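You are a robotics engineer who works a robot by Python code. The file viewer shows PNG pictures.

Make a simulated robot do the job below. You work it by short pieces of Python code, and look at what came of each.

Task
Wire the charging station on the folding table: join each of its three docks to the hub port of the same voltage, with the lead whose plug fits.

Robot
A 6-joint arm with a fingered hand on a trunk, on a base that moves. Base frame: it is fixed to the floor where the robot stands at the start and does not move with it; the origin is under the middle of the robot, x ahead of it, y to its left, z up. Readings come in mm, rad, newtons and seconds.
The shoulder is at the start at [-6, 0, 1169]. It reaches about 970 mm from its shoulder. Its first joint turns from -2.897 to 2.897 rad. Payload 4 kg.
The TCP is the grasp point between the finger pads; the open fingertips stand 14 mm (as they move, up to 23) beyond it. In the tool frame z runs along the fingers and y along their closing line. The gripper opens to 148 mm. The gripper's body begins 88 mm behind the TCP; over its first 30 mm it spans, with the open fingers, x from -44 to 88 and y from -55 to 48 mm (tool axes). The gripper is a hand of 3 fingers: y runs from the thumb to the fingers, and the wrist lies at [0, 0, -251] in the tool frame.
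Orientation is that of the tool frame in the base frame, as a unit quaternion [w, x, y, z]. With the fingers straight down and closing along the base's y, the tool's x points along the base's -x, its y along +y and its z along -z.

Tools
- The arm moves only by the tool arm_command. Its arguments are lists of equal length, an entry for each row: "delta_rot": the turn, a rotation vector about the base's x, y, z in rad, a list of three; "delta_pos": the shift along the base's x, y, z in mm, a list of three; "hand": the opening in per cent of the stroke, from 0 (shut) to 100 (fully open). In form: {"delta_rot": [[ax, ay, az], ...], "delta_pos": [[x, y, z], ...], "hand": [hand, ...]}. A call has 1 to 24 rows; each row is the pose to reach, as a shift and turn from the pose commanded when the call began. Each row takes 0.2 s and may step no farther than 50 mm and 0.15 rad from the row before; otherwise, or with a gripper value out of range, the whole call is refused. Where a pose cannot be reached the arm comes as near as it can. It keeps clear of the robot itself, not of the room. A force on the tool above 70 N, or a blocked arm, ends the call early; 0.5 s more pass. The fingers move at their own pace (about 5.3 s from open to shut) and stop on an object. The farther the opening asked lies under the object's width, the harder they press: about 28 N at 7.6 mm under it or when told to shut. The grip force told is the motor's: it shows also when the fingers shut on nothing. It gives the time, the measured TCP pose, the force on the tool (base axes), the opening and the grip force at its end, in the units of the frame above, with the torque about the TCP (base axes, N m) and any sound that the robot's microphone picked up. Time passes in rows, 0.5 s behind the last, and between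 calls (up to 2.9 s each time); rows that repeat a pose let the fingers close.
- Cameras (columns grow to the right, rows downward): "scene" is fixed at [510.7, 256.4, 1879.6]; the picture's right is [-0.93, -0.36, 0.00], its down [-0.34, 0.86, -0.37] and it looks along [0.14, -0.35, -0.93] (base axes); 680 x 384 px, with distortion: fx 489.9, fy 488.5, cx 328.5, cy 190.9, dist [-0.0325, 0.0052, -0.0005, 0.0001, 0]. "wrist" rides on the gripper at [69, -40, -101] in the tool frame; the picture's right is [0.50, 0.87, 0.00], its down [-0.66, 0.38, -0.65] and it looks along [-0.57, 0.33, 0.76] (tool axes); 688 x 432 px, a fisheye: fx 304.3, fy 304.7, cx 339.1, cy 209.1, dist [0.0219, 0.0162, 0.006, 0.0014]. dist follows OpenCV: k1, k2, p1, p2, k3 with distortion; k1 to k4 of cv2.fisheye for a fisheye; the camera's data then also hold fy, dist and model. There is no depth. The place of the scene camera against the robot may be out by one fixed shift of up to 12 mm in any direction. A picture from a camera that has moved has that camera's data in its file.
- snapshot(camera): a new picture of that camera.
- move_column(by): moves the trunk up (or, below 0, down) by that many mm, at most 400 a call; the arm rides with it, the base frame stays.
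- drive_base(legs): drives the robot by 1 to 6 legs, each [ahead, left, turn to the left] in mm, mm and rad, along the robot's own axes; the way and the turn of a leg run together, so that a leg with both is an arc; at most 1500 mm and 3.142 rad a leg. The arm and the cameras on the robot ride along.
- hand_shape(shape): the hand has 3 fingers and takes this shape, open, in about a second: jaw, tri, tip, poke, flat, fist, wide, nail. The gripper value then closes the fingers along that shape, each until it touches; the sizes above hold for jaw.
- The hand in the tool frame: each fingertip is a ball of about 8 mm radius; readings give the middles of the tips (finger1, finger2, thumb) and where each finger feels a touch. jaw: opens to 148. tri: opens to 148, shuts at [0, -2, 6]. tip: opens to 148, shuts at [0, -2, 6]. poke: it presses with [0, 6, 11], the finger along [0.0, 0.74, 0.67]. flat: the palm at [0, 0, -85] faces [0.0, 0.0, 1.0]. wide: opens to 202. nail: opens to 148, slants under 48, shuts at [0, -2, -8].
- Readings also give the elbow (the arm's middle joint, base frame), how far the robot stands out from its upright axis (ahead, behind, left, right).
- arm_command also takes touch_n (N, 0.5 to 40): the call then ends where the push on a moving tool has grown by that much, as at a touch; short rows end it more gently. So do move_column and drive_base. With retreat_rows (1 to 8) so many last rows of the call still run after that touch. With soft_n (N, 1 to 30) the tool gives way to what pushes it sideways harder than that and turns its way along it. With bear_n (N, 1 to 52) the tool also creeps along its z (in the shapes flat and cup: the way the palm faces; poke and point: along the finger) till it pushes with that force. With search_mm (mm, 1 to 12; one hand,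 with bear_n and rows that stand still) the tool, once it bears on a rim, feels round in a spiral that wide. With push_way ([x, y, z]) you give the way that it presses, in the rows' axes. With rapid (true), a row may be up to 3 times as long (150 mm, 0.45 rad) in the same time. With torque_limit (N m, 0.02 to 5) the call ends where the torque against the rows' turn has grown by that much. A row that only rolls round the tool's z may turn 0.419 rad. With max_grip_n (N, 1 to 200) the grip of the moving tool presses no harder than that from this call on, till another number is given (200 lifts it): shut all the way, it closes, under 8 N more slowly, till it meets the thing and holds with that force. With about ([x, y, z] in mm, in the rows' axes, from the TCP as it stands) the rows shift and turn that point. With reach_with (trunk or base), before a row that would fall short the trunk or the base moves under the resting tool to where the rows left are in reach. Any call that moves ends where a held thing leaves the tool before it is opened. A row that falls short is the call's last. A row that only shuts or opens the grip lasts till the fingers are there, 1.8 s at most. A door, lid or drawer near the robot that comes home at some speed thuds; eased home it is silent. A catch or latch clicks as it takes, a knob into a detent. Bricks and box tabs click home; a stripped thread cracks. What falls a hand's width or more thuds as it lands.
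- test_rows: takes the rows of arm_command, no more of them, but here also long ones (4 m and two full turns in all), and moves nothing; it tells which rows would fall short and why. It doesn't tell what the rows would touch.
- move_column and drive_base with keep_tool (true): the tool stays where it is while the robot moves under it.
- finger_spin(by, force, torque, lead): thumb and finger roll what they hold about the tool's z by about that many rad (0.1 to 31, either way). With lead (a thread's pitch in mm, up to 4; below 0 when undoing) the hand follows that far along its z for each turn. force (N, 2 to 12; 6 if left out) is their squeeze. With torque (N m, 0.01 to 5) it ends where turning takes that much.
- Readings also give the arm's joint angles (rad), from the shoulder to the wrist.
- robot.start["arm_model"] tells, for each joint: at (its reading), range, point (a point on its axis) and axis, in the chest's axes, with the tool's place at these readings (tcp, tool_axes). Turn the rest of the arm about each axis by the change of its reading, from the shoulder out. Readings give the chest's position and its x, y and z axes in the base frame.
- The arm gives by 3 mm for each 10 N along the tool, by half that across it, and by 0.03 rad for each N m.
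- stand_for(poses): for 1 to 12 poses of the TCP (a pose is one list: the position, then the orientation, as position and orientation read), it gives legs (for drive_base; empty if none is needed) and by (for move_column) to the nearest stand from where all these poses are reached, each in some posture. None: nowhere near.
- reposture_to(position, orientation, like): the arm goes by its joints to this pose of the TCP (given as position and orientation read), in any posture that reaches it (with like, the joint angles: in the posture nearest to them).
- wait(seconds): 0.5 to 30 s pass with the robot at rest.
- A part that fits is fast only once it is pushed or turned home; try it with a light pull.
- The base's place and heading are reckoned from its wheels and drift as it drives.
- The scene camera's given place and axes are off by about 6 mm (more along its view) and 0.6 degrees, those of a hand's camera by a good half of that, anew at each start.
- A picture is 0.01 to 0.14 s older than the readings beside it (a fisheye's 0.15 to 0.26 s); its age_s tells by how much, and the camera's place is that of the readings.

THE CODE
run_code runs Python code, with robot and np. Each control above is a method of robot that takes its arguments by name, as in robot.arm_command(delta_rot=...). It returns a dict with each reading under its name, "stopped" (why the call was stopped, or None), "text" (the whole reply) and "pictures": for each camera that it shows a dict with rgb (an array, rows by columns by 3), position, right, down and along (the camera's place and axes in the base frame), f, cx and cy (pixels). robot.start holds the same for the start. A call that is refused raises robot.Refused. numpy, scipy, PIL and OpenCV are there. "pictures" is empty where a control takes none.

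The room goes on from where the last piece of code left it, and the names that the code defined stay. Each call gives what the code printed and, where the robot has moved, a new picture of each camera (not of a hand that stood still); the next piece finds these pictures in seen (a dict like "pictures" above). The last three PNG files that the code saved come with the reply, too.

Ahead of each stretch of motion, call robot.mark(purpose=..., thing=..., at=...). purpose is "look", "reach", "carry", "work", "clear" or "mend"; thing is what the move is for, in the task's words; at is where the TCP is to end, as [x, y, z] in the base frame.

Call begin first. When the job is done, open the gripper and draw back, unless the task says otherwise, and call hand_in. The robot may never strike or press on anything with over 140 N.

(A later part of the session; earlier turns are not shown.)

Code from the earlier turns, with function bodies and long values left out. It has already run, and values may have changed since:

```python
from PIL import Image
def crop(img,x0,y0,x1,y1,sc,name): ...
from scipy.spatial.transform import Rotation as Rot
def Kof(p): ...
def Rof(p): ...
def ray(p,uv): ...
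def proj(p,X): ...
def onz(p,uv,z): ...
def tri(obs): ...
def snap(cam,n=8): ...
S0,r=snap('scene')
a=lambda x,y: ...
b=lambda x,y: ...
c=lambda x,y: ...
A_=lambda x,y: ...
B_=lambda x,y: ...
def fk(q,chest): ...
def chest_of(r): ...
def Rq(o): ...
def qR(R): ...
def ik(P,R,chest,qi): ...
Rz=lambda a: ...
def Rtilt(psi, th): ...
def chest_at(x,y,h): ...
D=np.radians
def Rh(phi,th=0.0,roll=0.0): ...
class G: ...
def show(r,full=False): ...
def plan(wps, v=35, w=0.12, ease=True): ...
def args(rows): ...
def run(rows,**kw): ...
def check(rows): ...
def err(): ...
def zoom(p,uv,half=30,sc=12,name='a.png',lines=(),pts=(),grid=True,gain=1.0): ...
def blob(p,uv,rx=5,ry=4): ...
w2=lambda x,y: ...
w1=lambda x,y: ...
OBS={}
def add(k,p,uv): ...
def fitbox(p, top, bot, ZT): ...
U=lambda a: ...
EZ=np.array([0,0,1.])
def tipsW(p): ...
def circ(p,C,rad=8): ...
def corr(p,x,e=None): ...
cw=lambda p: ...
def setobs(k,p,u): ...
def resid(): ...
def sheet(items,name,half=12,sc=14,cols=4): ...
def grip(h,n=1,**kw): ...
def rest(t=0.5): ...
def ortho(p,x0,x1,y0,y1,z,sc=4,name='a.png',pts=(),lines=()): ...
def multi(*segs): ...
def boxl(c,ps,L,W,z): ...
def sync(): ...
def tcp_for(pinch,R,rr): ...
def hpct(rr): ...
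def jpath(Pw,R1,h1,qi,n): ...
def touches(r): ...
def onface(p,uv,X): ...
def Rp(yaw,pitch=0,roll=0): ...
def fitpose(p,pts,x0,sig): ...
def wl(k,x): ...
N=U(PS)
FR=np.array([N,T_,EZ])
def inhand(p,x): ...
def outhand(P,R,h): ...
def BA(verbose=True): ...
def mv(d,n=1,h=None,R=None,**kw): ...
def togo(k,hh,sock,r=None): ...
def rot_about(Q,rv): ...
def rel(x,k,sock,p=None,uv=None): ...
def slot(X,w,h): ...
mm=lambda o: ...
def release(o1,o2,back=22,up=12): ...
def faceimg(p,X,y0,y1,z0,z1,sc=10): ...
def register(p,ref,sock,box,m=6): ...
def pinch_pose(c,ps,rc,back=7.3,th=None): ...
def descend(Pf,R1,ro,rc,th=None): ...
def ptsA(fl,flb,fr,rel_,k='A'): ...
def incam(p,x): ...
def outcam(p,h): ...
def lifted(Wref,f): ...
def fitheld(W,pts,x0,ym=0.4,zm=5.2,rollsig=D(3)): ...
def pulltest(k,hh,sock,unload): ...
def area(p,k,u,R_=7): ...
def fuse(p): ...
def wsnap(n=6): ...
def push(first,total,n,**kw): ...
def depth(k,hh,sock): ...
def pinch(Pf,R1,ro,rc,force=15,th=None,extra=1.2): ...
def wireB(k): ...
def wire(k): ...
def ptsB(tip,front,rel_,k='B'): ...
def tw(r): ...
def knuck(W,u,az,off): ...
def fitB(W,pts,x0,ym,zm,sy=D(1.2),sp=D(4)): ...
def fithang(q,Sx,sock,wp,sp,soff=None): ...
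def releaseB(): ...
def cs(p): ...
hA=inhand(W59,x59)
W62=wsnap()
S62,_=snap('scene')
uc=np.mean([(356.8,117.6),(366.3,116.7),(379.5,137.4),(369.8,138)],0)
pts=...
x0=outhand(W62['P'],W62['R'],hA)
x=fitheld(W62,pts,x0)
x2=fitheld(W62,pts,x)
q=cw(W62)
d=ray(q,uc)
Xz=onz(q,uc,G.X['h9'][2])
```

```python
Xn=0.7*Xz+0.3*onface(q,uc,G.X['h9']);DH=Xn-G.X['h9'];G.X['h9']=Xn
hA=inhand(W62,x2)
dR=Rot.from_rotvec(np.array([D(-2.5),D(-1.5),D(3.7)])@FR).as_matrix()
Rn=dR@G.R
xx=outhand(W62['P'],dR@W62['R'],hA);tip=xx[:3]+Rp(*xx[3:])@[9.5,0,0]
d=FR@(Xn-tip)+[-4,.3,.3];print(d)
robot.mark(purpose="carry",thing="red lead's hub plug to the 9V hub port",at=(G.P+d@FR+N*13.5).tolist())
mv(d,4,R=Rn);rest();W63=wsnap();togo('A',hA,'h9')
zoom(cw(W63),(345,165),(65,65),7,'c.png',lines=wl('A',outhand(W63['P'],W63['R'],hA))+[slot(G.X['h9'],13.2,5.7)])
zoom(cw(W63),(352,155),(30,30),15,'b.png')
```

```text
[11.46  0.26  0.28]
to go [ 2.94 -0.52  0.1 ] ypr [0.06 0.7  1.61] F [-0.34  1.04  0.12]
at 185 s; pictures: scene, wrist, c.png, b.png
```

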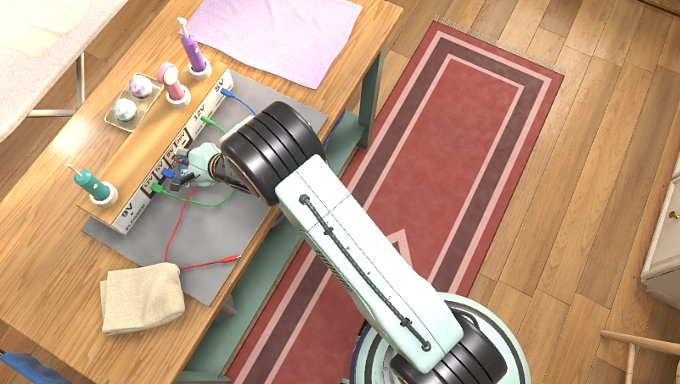

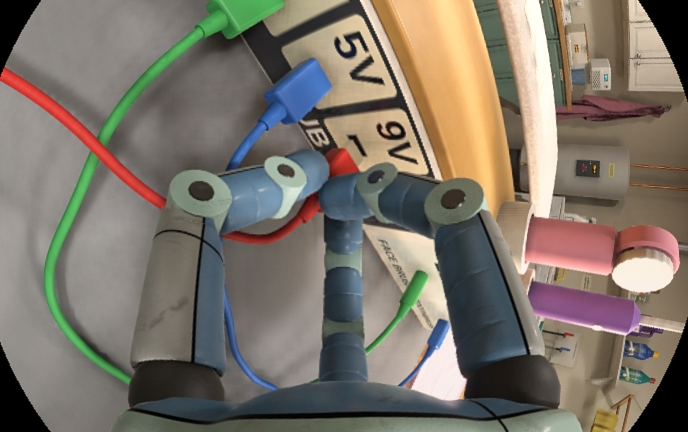

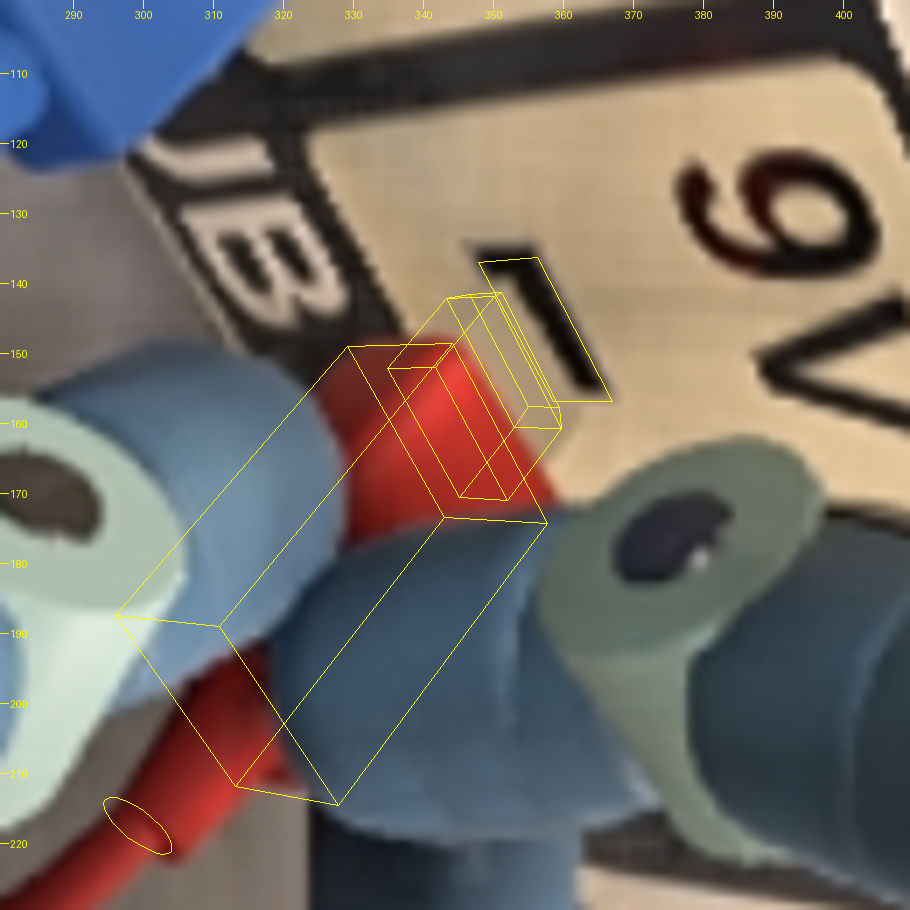

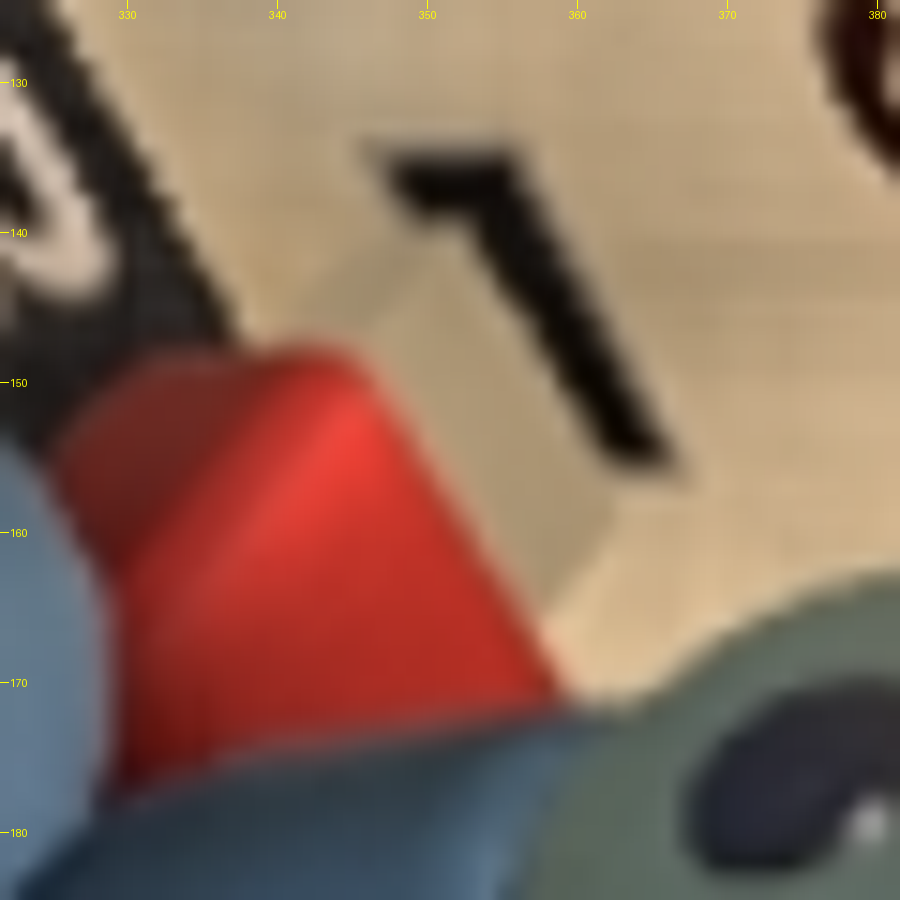

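```python
uc=np.array([356.4,145.3]);setobs('h9',W63,uc)
pts=ptsA((345.3,147.2),(330.5,147.7),(359.8,172.8),(300,218))+[((9.5,6,2.25),(352,139.3)),((9.5,-6,2.25),(362.8,157.8))]
x=fitheld(W63,pts,outhand(W63['P'],W63['R'],hA));rel(x,'A','h9',cw(W63),uc)
hA=inhand(W63,x);tip=x[:3]+Rp(*x[3:])@[9.5,0,0];e=FR@(onface(cw(W63),uc,G.X['h9'])-tip)
if abs(e[1])<1 and abs(e[2])<1.2:
    robot.mark(purpose="work",thing="red lead's hub plug into the 9V hub port",at=(G.P+N*12.5).tolist())
    r=push([1.5,e[1]*.5+.1,e[2]*.5+.1],15.5,12,touch_n=8,max_grip_n=20);dp=depth('A',hA,'h9');print(dp);show(r)
    W64=wsnap();zoom(W64,(345,165),(65,65),7,'c.png')
```

```text
res [-0.3  0.4 -0.4  0.4 -0.4  0.4  0.3 -0.4  0.8 -0.5  0.1 -0.3] mid in plug [-21.65   0.35   5.23]
tip->socket [ 3.16 -0.37 -1.04] ypr [0.85 0.16 0.4 ]
STOPPED: stopped in row 11: the force on the tool changed by as much as was asked; the commanded pose now lies on the row's line, as far along as the tool got
to go [-4.88 -1.05 -0.81] ypr [0.8  0.4  0.34] F [-2.16  0.33  0.8 ]
4.876524738184466
time: 187.6
position: [1010.8, -66.9, 865.6]
orientation: [0.151, 0.87, 0.204, 0.422]
wrist_force: [-2.1, 0.6, 0.8]
torque: [0.0, 0.05, -0.04]
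grip_width: 18.0
gripper_force: 19.7
fingertips: [[-3.5, -2.1, -4.6], [-12.5, 7.9, 3.9], [0.0, -15.4, 4.9]]
touch: [[-5.4, -4.9, 2.4], [-10.7, 3.8, 4.0], [-3.8, -10.8, 5.5]]
joint angles: [0.457, 0.974, 0.0, 1.772, -0.508, -0.635, 1.234]
joints allow a turn about the tool's z of: [1.745, -4.189]
chest position: [341.5, 176.4, 1171.4]
stopped in row 11: the force on the tool changed by as much as was asked; the commanded pose now lies on the row's line, as far along as the tool got
at 188 s; pictures: scene, wrist, c.png
```

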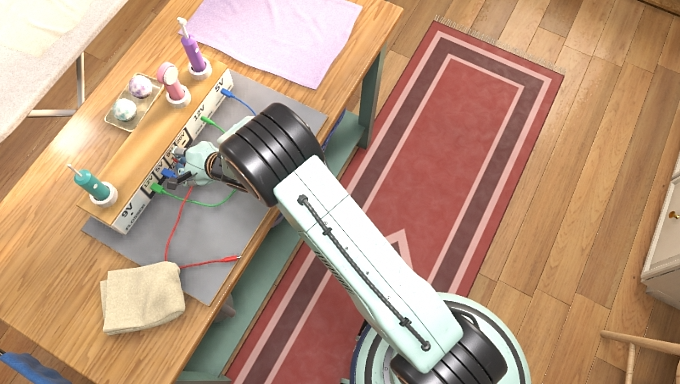

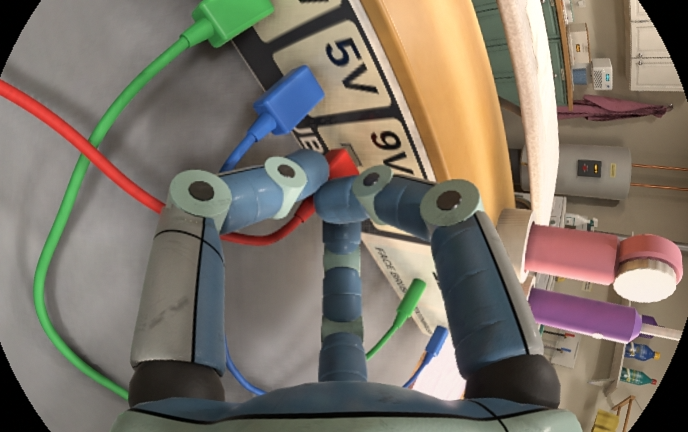

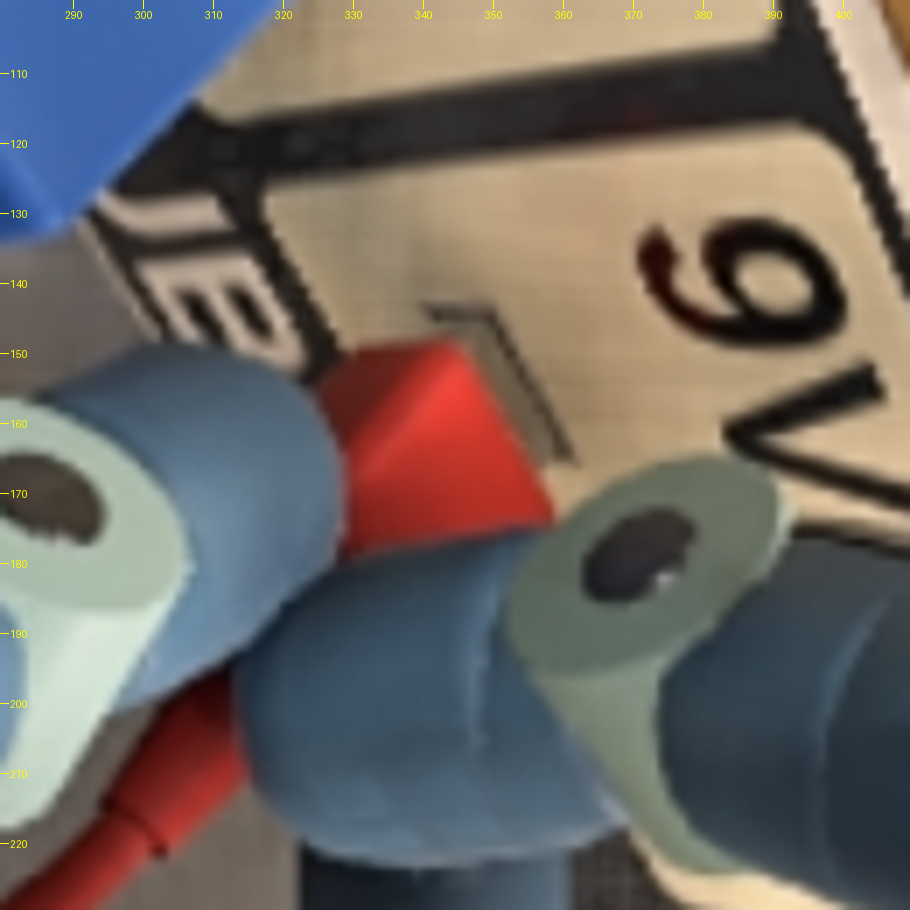

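```python
r=mv([(9.5-dp)+8.5,0,0],11,touch_n=17);show(r);dp2=depth('A',hA,'h9');print(dp2)
if 'snap' in r['text']:
    pulltest('A',hA,'h9',8)
W65=wsnap();zoom(W65,(345,165),(65,65),7,'c.png')
```

```text
time: 189.9
position: [1017.4, -68.8, 865.6]
orientation: [0.153, 0.869, 0.204, 0.424]
wrist_force: [-14.6, 3.3, 2.1]
torque: [0.05, 0.1, -0.01]
grip_width: 18.7
gripper_force: 20.4
fingertips: [[-3.2, -1.1, -3.6], [-14.1, 7.0, 4.3], [0.0, -15.4, 4.9]]
touch: [[-4.0, -6.0, 4.1], [-10.5, 3.2, 4.9], [-2.2, -11.2, 3.3]]
joint angles: [0.452, 0.984, 0.0, 1.744, -0.508, -0.621, 1.239]
joints allow a turn about the tool's z of: [1.745, -4.189]
chest position: [340.5, 176.9, 1170.3]
heard: snap
to go [-11.74   0.06  -0.98] ypr [0.76 0.09 0.2 ] F [-14.9    1.44   2.1 ]
11.736645136566173
to go [-8.51 -0.65  0.04] ypr [ 0.73 -0.26  0.35] F [-2.46  0.29  1.  ]
STOPPED: stopped in row 4: the force on the tool changed by as much as was asked; the commanded pose now lies on the row's line, as far along as the tool got
to go [-9.11  0.01 -0.73] ypr [ 0.56 -0.39  0.19] F [0.07 1.02 0.8 ]
[]
at 192 s; pictures: scene, wrist, c.png
```

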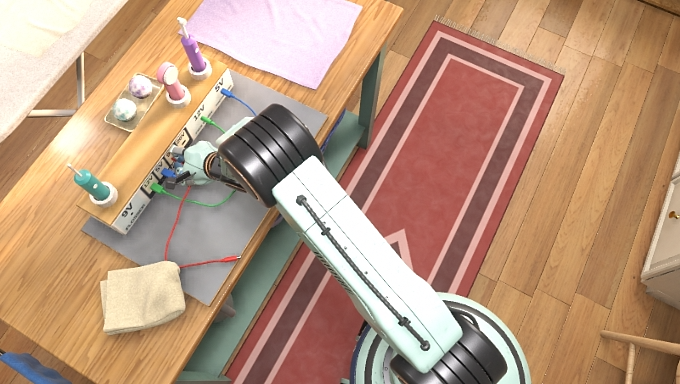

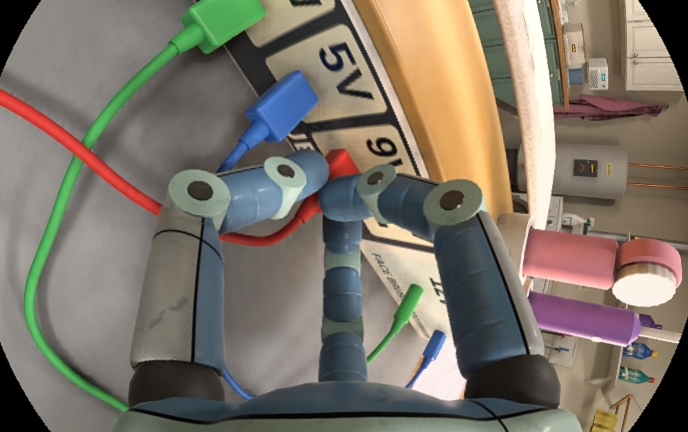

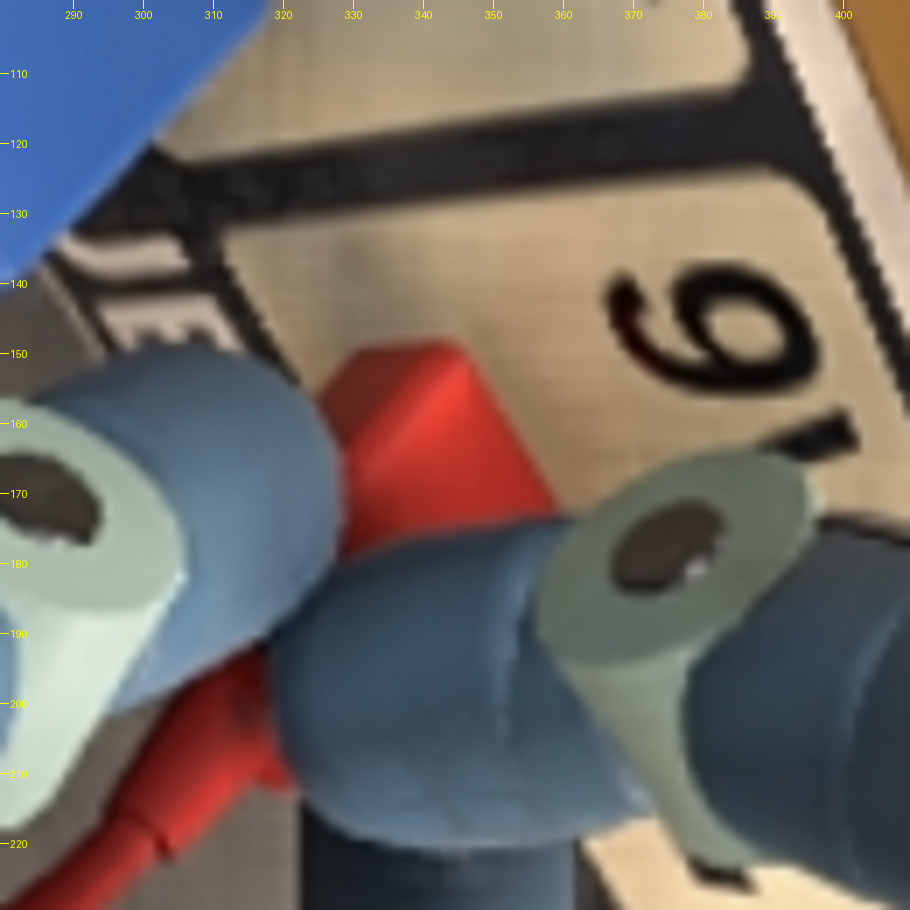

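```python
S65,_=snap('scene',16)
ortho(cs(S0),760,1110,40,420,815,3,'a.png')
ortho(cs(S65),760,1110,40,420,815,3,'b.png')
ims=[Image.fromarray(globals()[n]['rgb']) for n in ['W57','W58','W59','W60']]
M=Image.new('RGB',(1376,864))
for i,m in enumerate(ims): M.paste(m,((i%2)*688,(i//2)*432))
M.save('c.png')
```

```text
at 192 s; pictures: a.png, b.png, c.png
```

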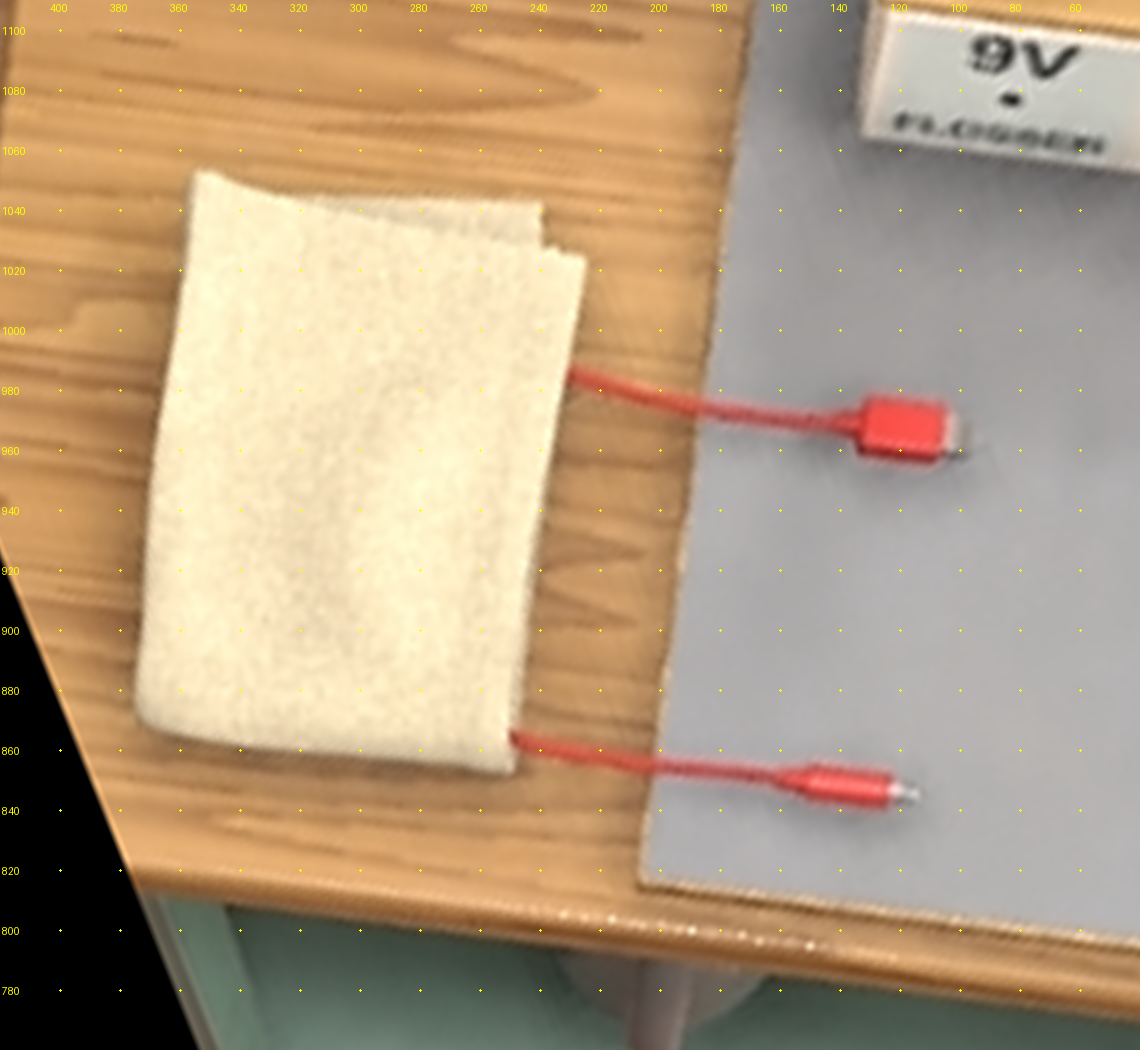

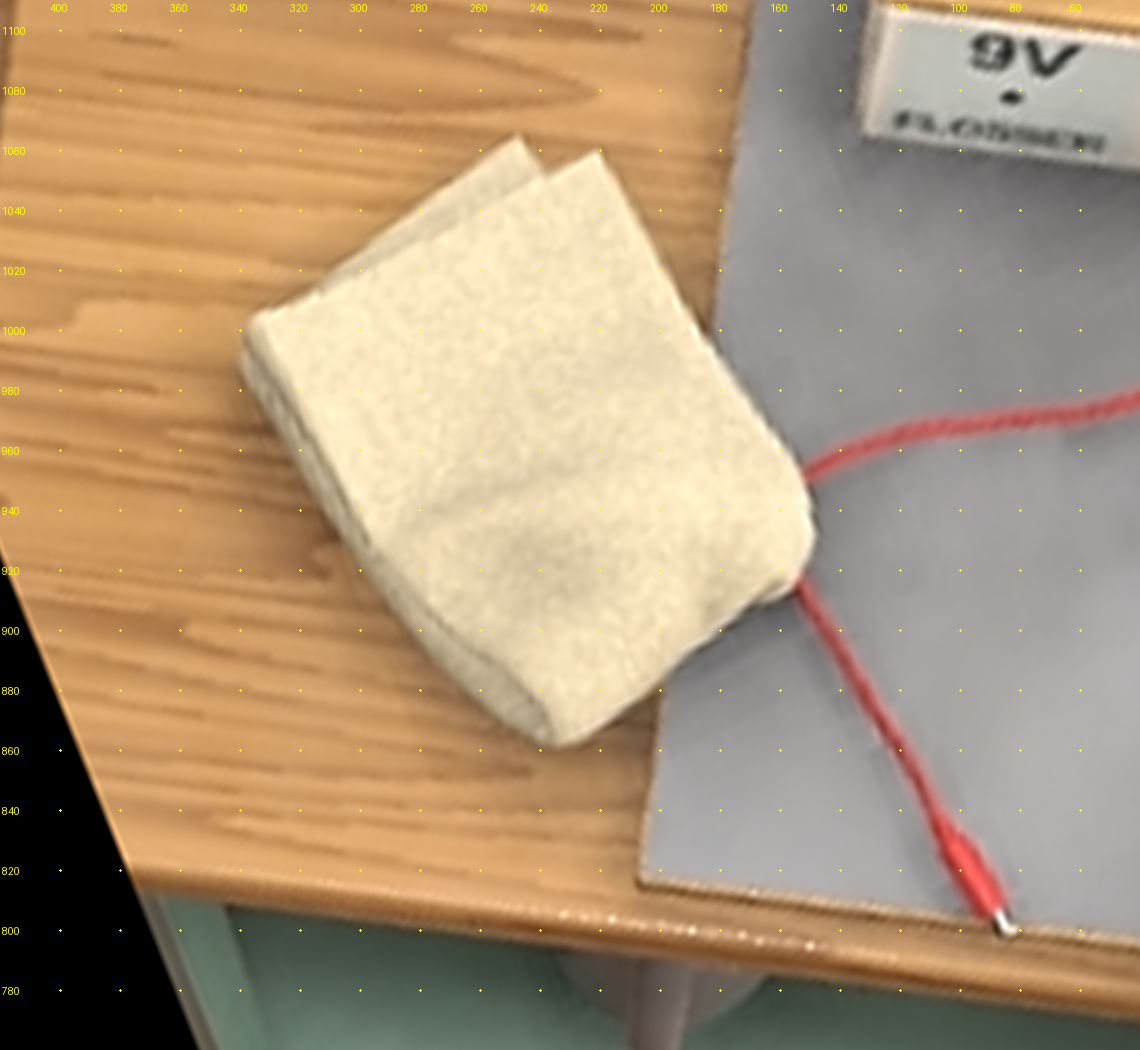

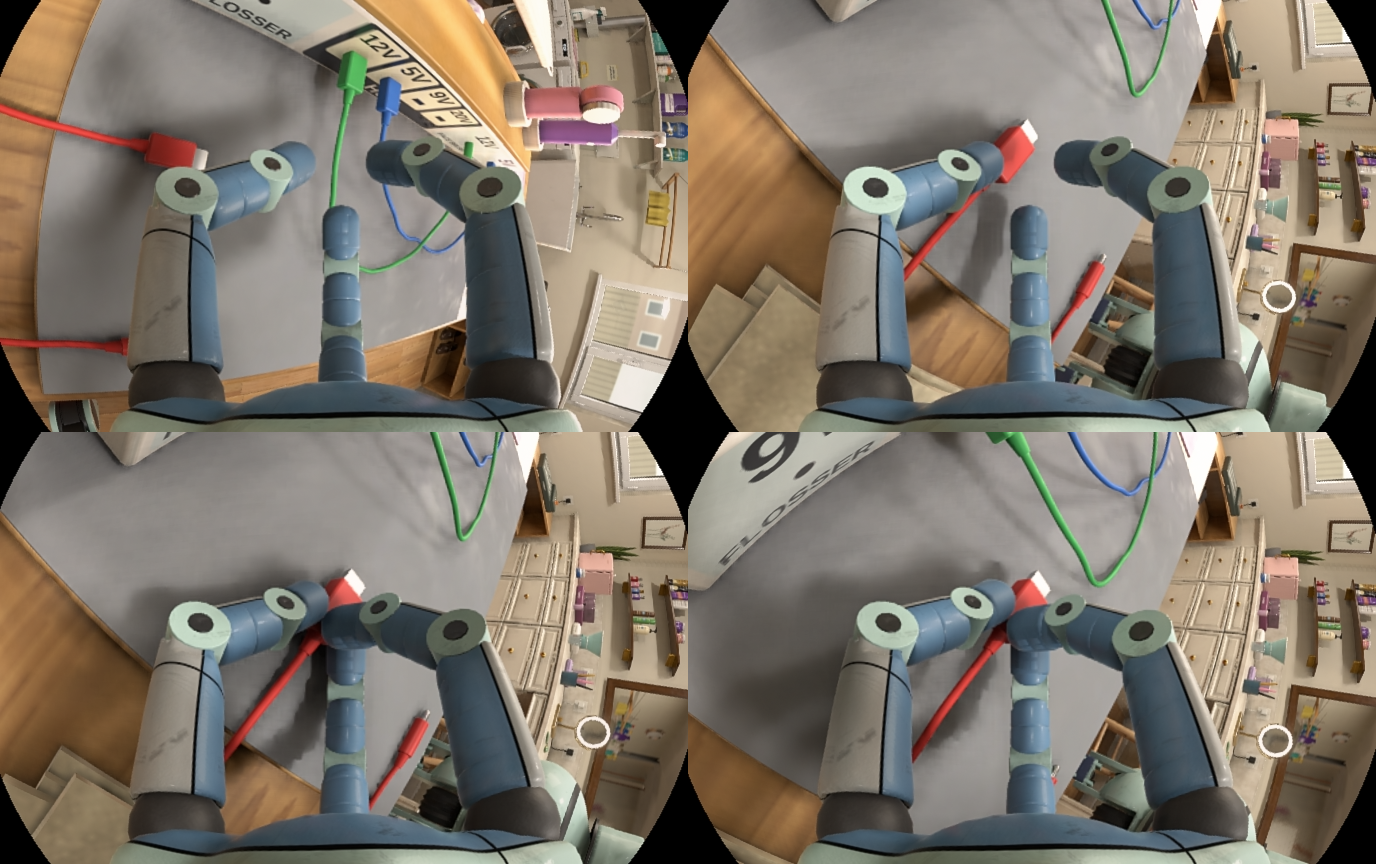

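```python
def seq(*fs):
    G0=(G.P,G.R,G.h);rows=[]
    for f in fs:
        rows+=f();G.P,G.R,G.h=rows[-1]
    G.P,G.R,G.h=G0;return rows
def relrows(o1,o2,back=22,up=12):
    P=G.P.copy();R=G.R
    return [(P,R,mm(o1)),(P-N*2.5,R,mm(o1+3)),(P-N*9+EZ*2,R,mm(o2)),(P-N*back+EZ*up,R,mm(o2))]
az=lambda P:np.arctan2(P[1]-178.5,P[0]-375)
P1=np.array([955,0,925.])
rows=seq(lambda:relrows(22,25,28,18),lambda:plan([(np.array([970,-50,912.]),Rh(D(-10),D(52)),20),(P1,Rh(az(P1),D(48)),24)],v=25),
         lambda:jpath([np.array([930,60,920.]),np.array([922,125,872.])],Rh(D(197)),55,[.1,.9,0,1.9,0,.4,-2.5],27))
np.set_printoptions(precision=2,suppress=True,linewidth=150)
print(len(rows));print(check(rows))
print([ (j['range']) for j in robot.start['arm_model']['joints']] if 'joints' in robot.start['arm_model'] else robot.start['arm_model'])
print(robot.test_rows(**args(rows[:24]))['text'])
```

```text
[ 0.29  0.7   0.    2.08 -0.01 -0.55  1.08] [ 0.09  0.82  0.    1.61  0.01  0.64 -2.49] 7.957550624161251e-07
max step 0.1438872038452678
35
[[ 0.45  0.98  1.76 -0.49 -0.64  1.22  0.  ]
 [ 0.46  0.98  1.77 -0.49 -0.65  1.22  0.  ]
 [ 0.46  0.97  1.8  -0.49 -0.66  1.21  0.  ]
 [ 0.48  0.91  1.88 -0.49 -0.69  1.2   0.  ]
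 [ 0.45  0.84  1.95 -0.43 -0.65  1.21  0.  ]
 [ 0.42  0.78  2.   -0.33 -0.62  1.2   0.  ]
 [ 0.35  0.74  2.05 -0.18 -0.58  1.15  0.  ]
 [ 0.29  0.7   2.08 -0.01 -0.55  1.08  0.  ]
 [ 0.28  0.69  2.08 -0.01 -0.5   0.95  0.  ]
 [ 0.28  0.68  2.08 -0.01 -0.46  0.81  0.  ]
 [ 0.27  0.67  2.08 -0.01 -0.41  0.68  0.  ]
 [ 0.26  0.66  2.07 -0.01 -0.37  0.55  0.  ]
 [ 0.26  0.65  2.06 -0.01 -0.33  0.42  0.  ]
 [ 0.25  0.64  2.06 -0.01 -0.28  0.28  0.  ]
 [ 0.25  0.64  2.05 -0.01 -0.24  0.15  0.  ]
 [ 0.24  0.63  2.04 -0.01 -0.19  0.02  0.  ]
 [ 0.23  0.63  2.03 -0.   -0.15 -0.11  0.  ]
 [ 0.23  0.62  2.02 -0.   -0.1  -0.24  0.  ]
 [ 0.22  0.62  2.   -0.   -0.06 -0.38  0.  ]
 [ 0.21  0.62  1.99 -0.   -0.02 -0.51  0.  ]
 [ 0.2   0.62  1.97 -0.    0.03 -0.64  0.  ]
 [ 0.2   0.62  1.96 -0.    0.07 -0.77  0.  ]
 [ 0.19  0.63  1.94  0.    0.12 -0.91  0.  ]
 [ 0.18  0.63  1.92  0.    0.16 -1.04  0.  ]
 [ 0.17  0.64  1.9   0.    0.2  -1.17  0.  ]
 [ 0.17  0.65  1.87  0.    0.25 -1.3   0.  ]
 [ 0.16  0.66  1.85  0.    0.29 -1.43  0.  ]
 [ 0.15  0.68  1.83  0.    0.34 -1.57  0.  ]
 [ 0.14  0.69  1.8   0.01  0.38 -1.7   0.  ]
 [ 0.13  0.71  1.77  0.01  0.42 -1.83  0.  ]
 [ 0.13  0.73  1.74  0.01  0.47 -1.96  0.  ]
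 [ 0.12  0.75  1.71  0.01  0.51 -2.1   0.  ]
 [ 0.11  0.77  1.68  0.01  0.56 -2.23  0.  ]
 [ 0.1   0.8   1.65  0.01  0.6  -2.36  0.  ]
 [ 0.09  0.82  1.61  0.01  0.64 -2.49  0.  ]]
{'at': [0.85242, 0.16109, 0.0, 2.0286, 0.06388, 0.90862, -2.46144], 'range': [[-2.86234, 2.86234], [-1.46608, 2.05949], [0.0, 0.0], [0.03491, 2.56563], [-2.86234, 2.86234], [-2.00713, 2.00713], [-3.00197, 3.00197]], 'point': [[30.0, 0.0, -167.5], [30.0, 0.0, 0.0], [41.9, -13.6, 110.9], [94.2, -73.5, 363.4], [168.0, -157.9, 330.3], [294.0, -302.0, 193.9], [298.7, -302.0, 124.1]], 'axis': [[0.0, 0.0, -1.0], [0.7529, 0.6581, 0.0], [0.0, 0.0, 0.0], [0.7529, 0.6581, 0.0], [0.536, -0.6133, -0.5802], [0.7758, 0.6289, 0.052], [0.067, -0.0001, -0.9978]], 'slides': [False, False, False, False, False, False, False], 'tcp': [310.8, -302.1, -56.2], 'tool_axes': [[-0.9978, 0.0, -0.067], [0.0, 1.0, -0.0001], [0.067, -0.0001, -0.9978]]}
every row is in reach
fingertips at the last pose, as now bent (base frame): [[928.0, 70.0, 920.0], [944.0, 69.0, 918.0], [920.0, 60.0, 910.0]]
at 192 s; pictures: scene, wrist
```

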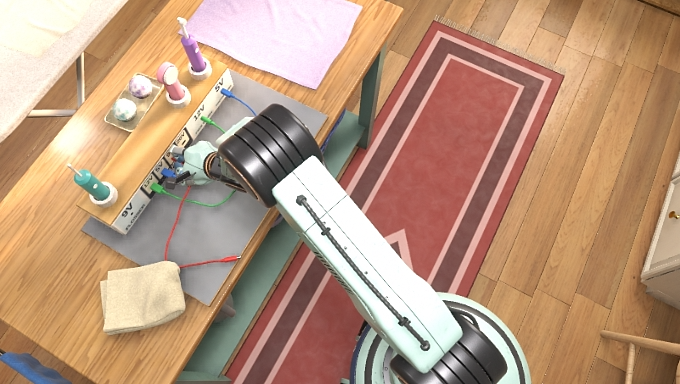

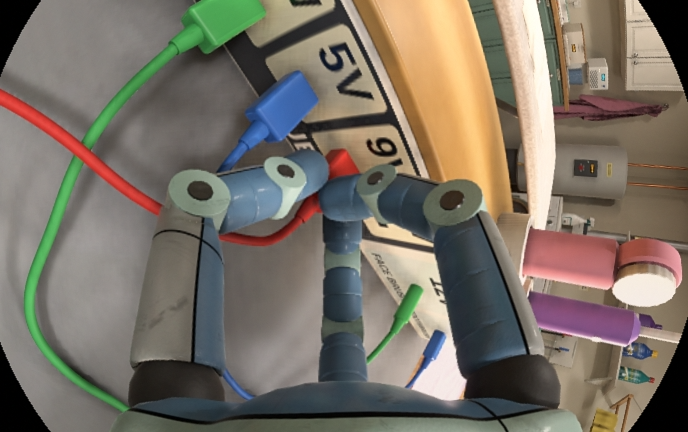

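```python
robot.mark(purpose="clear",thing="red lead's hub plug",at=rows[10][0].tolist())
r=run(rows[:11]);W66=wsnap(3)
if not r['stopped']:
    robot.mark(purpose="mend",thing="folded cloth dragged by the red lead",at=rows[-1][0].tolist())
    r=run(rows[11:])
rest();show(G.r);err();W67=wsnap();S67,_=snap('scene')
Image.fromarray(W66['rgb']).resize((1376,864),Image.BICUBIC).save('a.png')
Image.fromarray(W67['rgb']).resize((1376,864),Image.BICUBIC).save('b.png')
```

```text
time: 201.0
position: [923.4, 125.1, 872.6]
orientation: [0.003, -0.402, 0.916, -0.005]
wrist_force: [0.2, 0.3, -0.5]
mean force: [0.13, -0.37, -0.23]
torque: [0.01, 0.02, 0.0]
grip_width: 81.0
gripper_force: 0.1
fingertips: [[41.5, 23.9, 5.9], [-41.4, 24.3, 6.8], [0.5, -49.7, 6.2]]
joint angles: [0.089, 0.819, 0.0, 1.614, 0.002, 0.632, -2.489]
chest position: [342.4, 176.5, 1170.9]
err pos [1.4 0.1 0.6] rot deg [-0.39 -0.54  0.39]
at 201 s; pictures: scene, wrist, a.png, b.png
```

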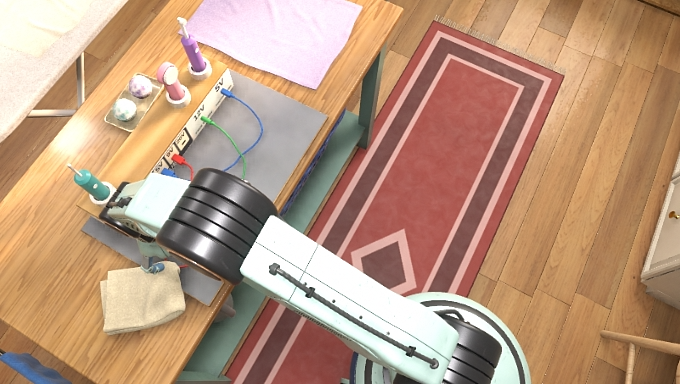

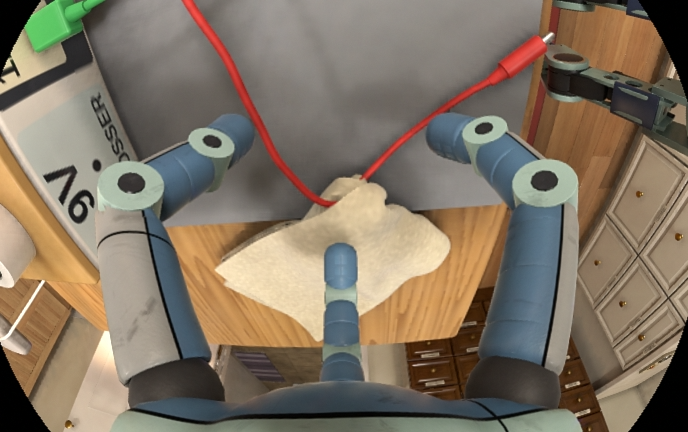

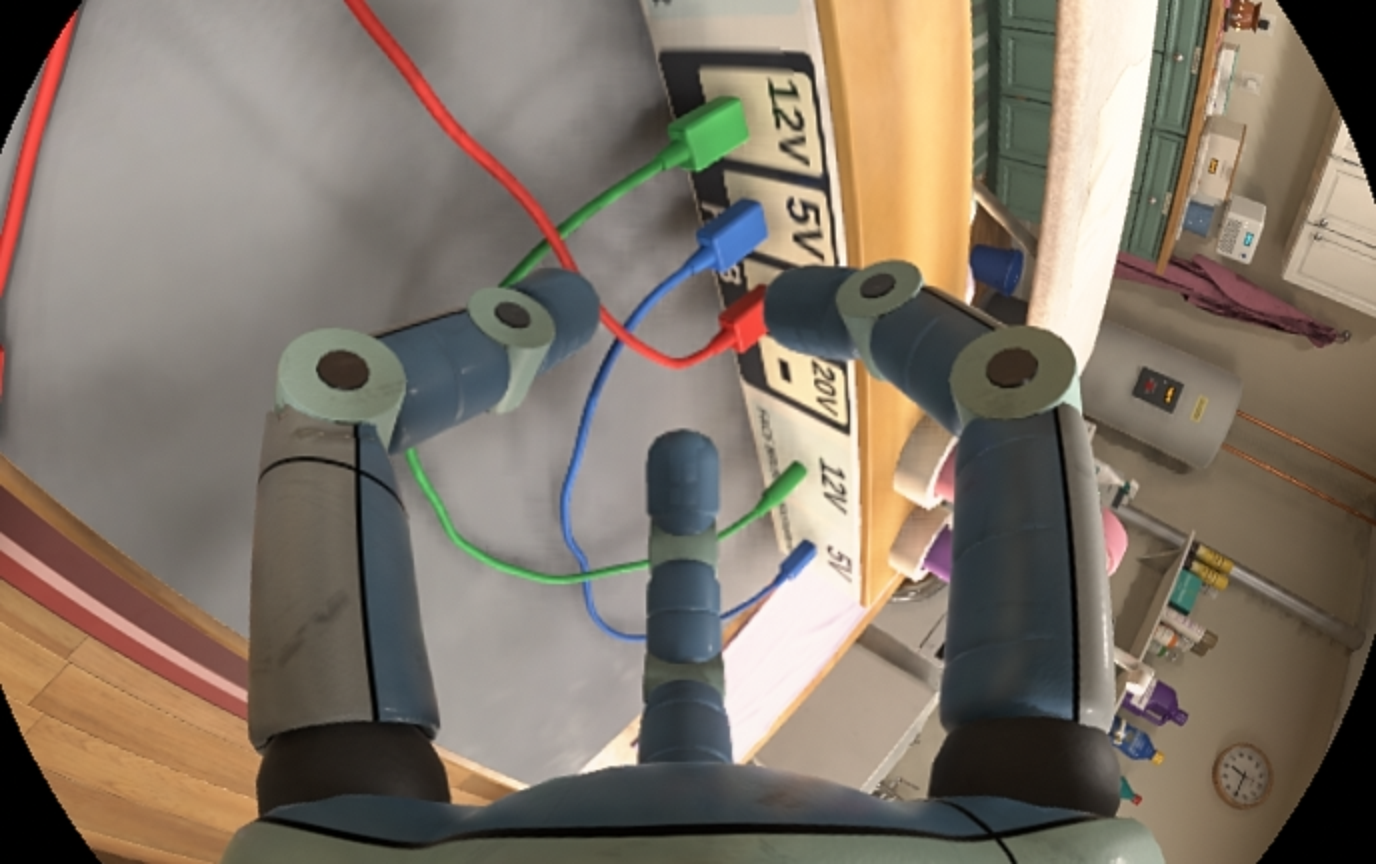

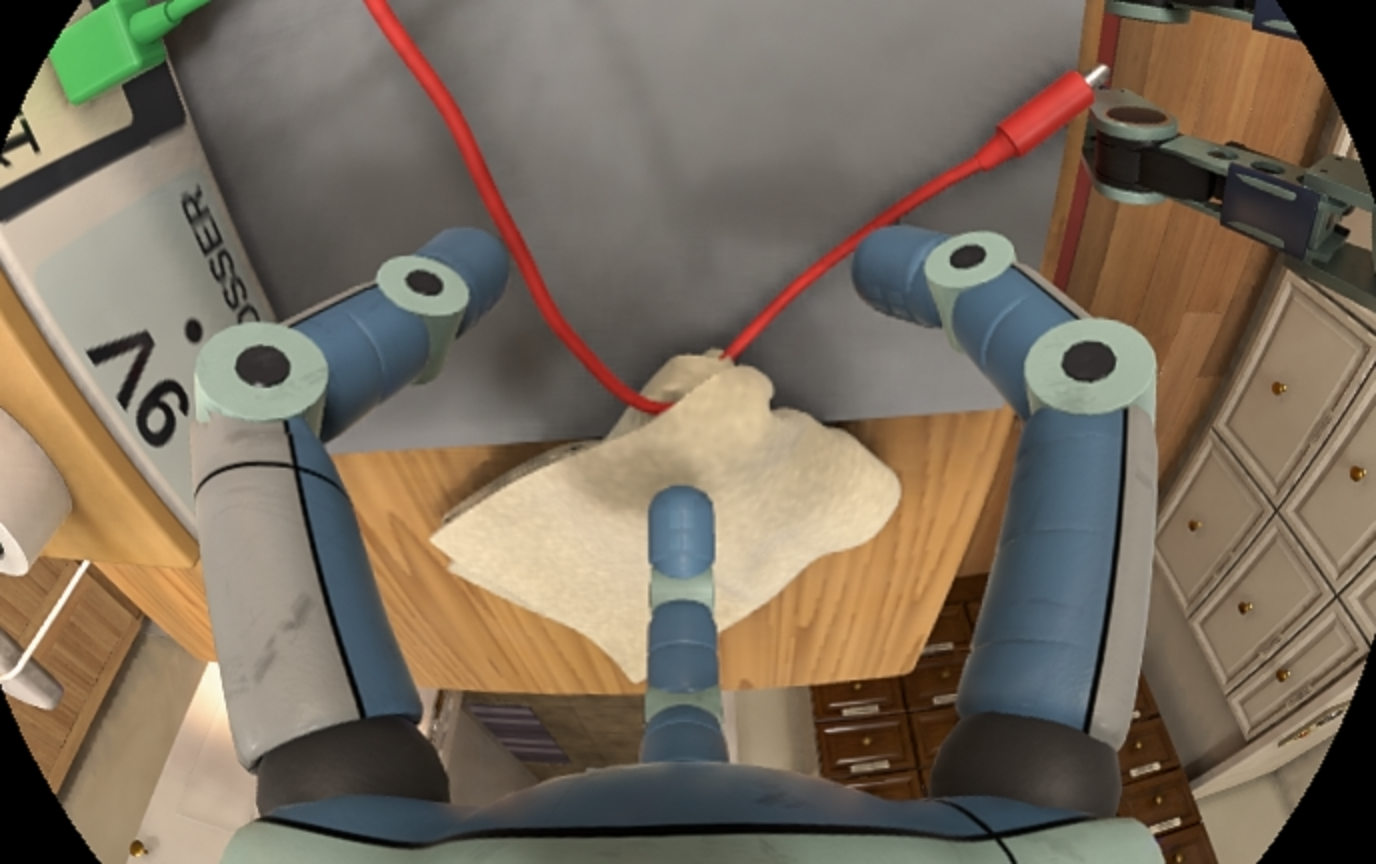

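```python
W67=wsnap(14)
def enh(p,lo,hi):
    q=dict(p);q['rgb']=np.clip((p['fl']-lo)/(hi-lo)*255,0,255).astype(np.uint8);return q
zoom(enh(W67,70,210),(350,200),(55,40),12,'a.png')
zoom(enh(S65,120,255),(170,275),(28,24),20,'b.png')
zoom(enh(S0,120,255),(175,312),(28,24),20,'c.png')
```

```text
at 201 s; pictures: a.png, b.png, c.png
```

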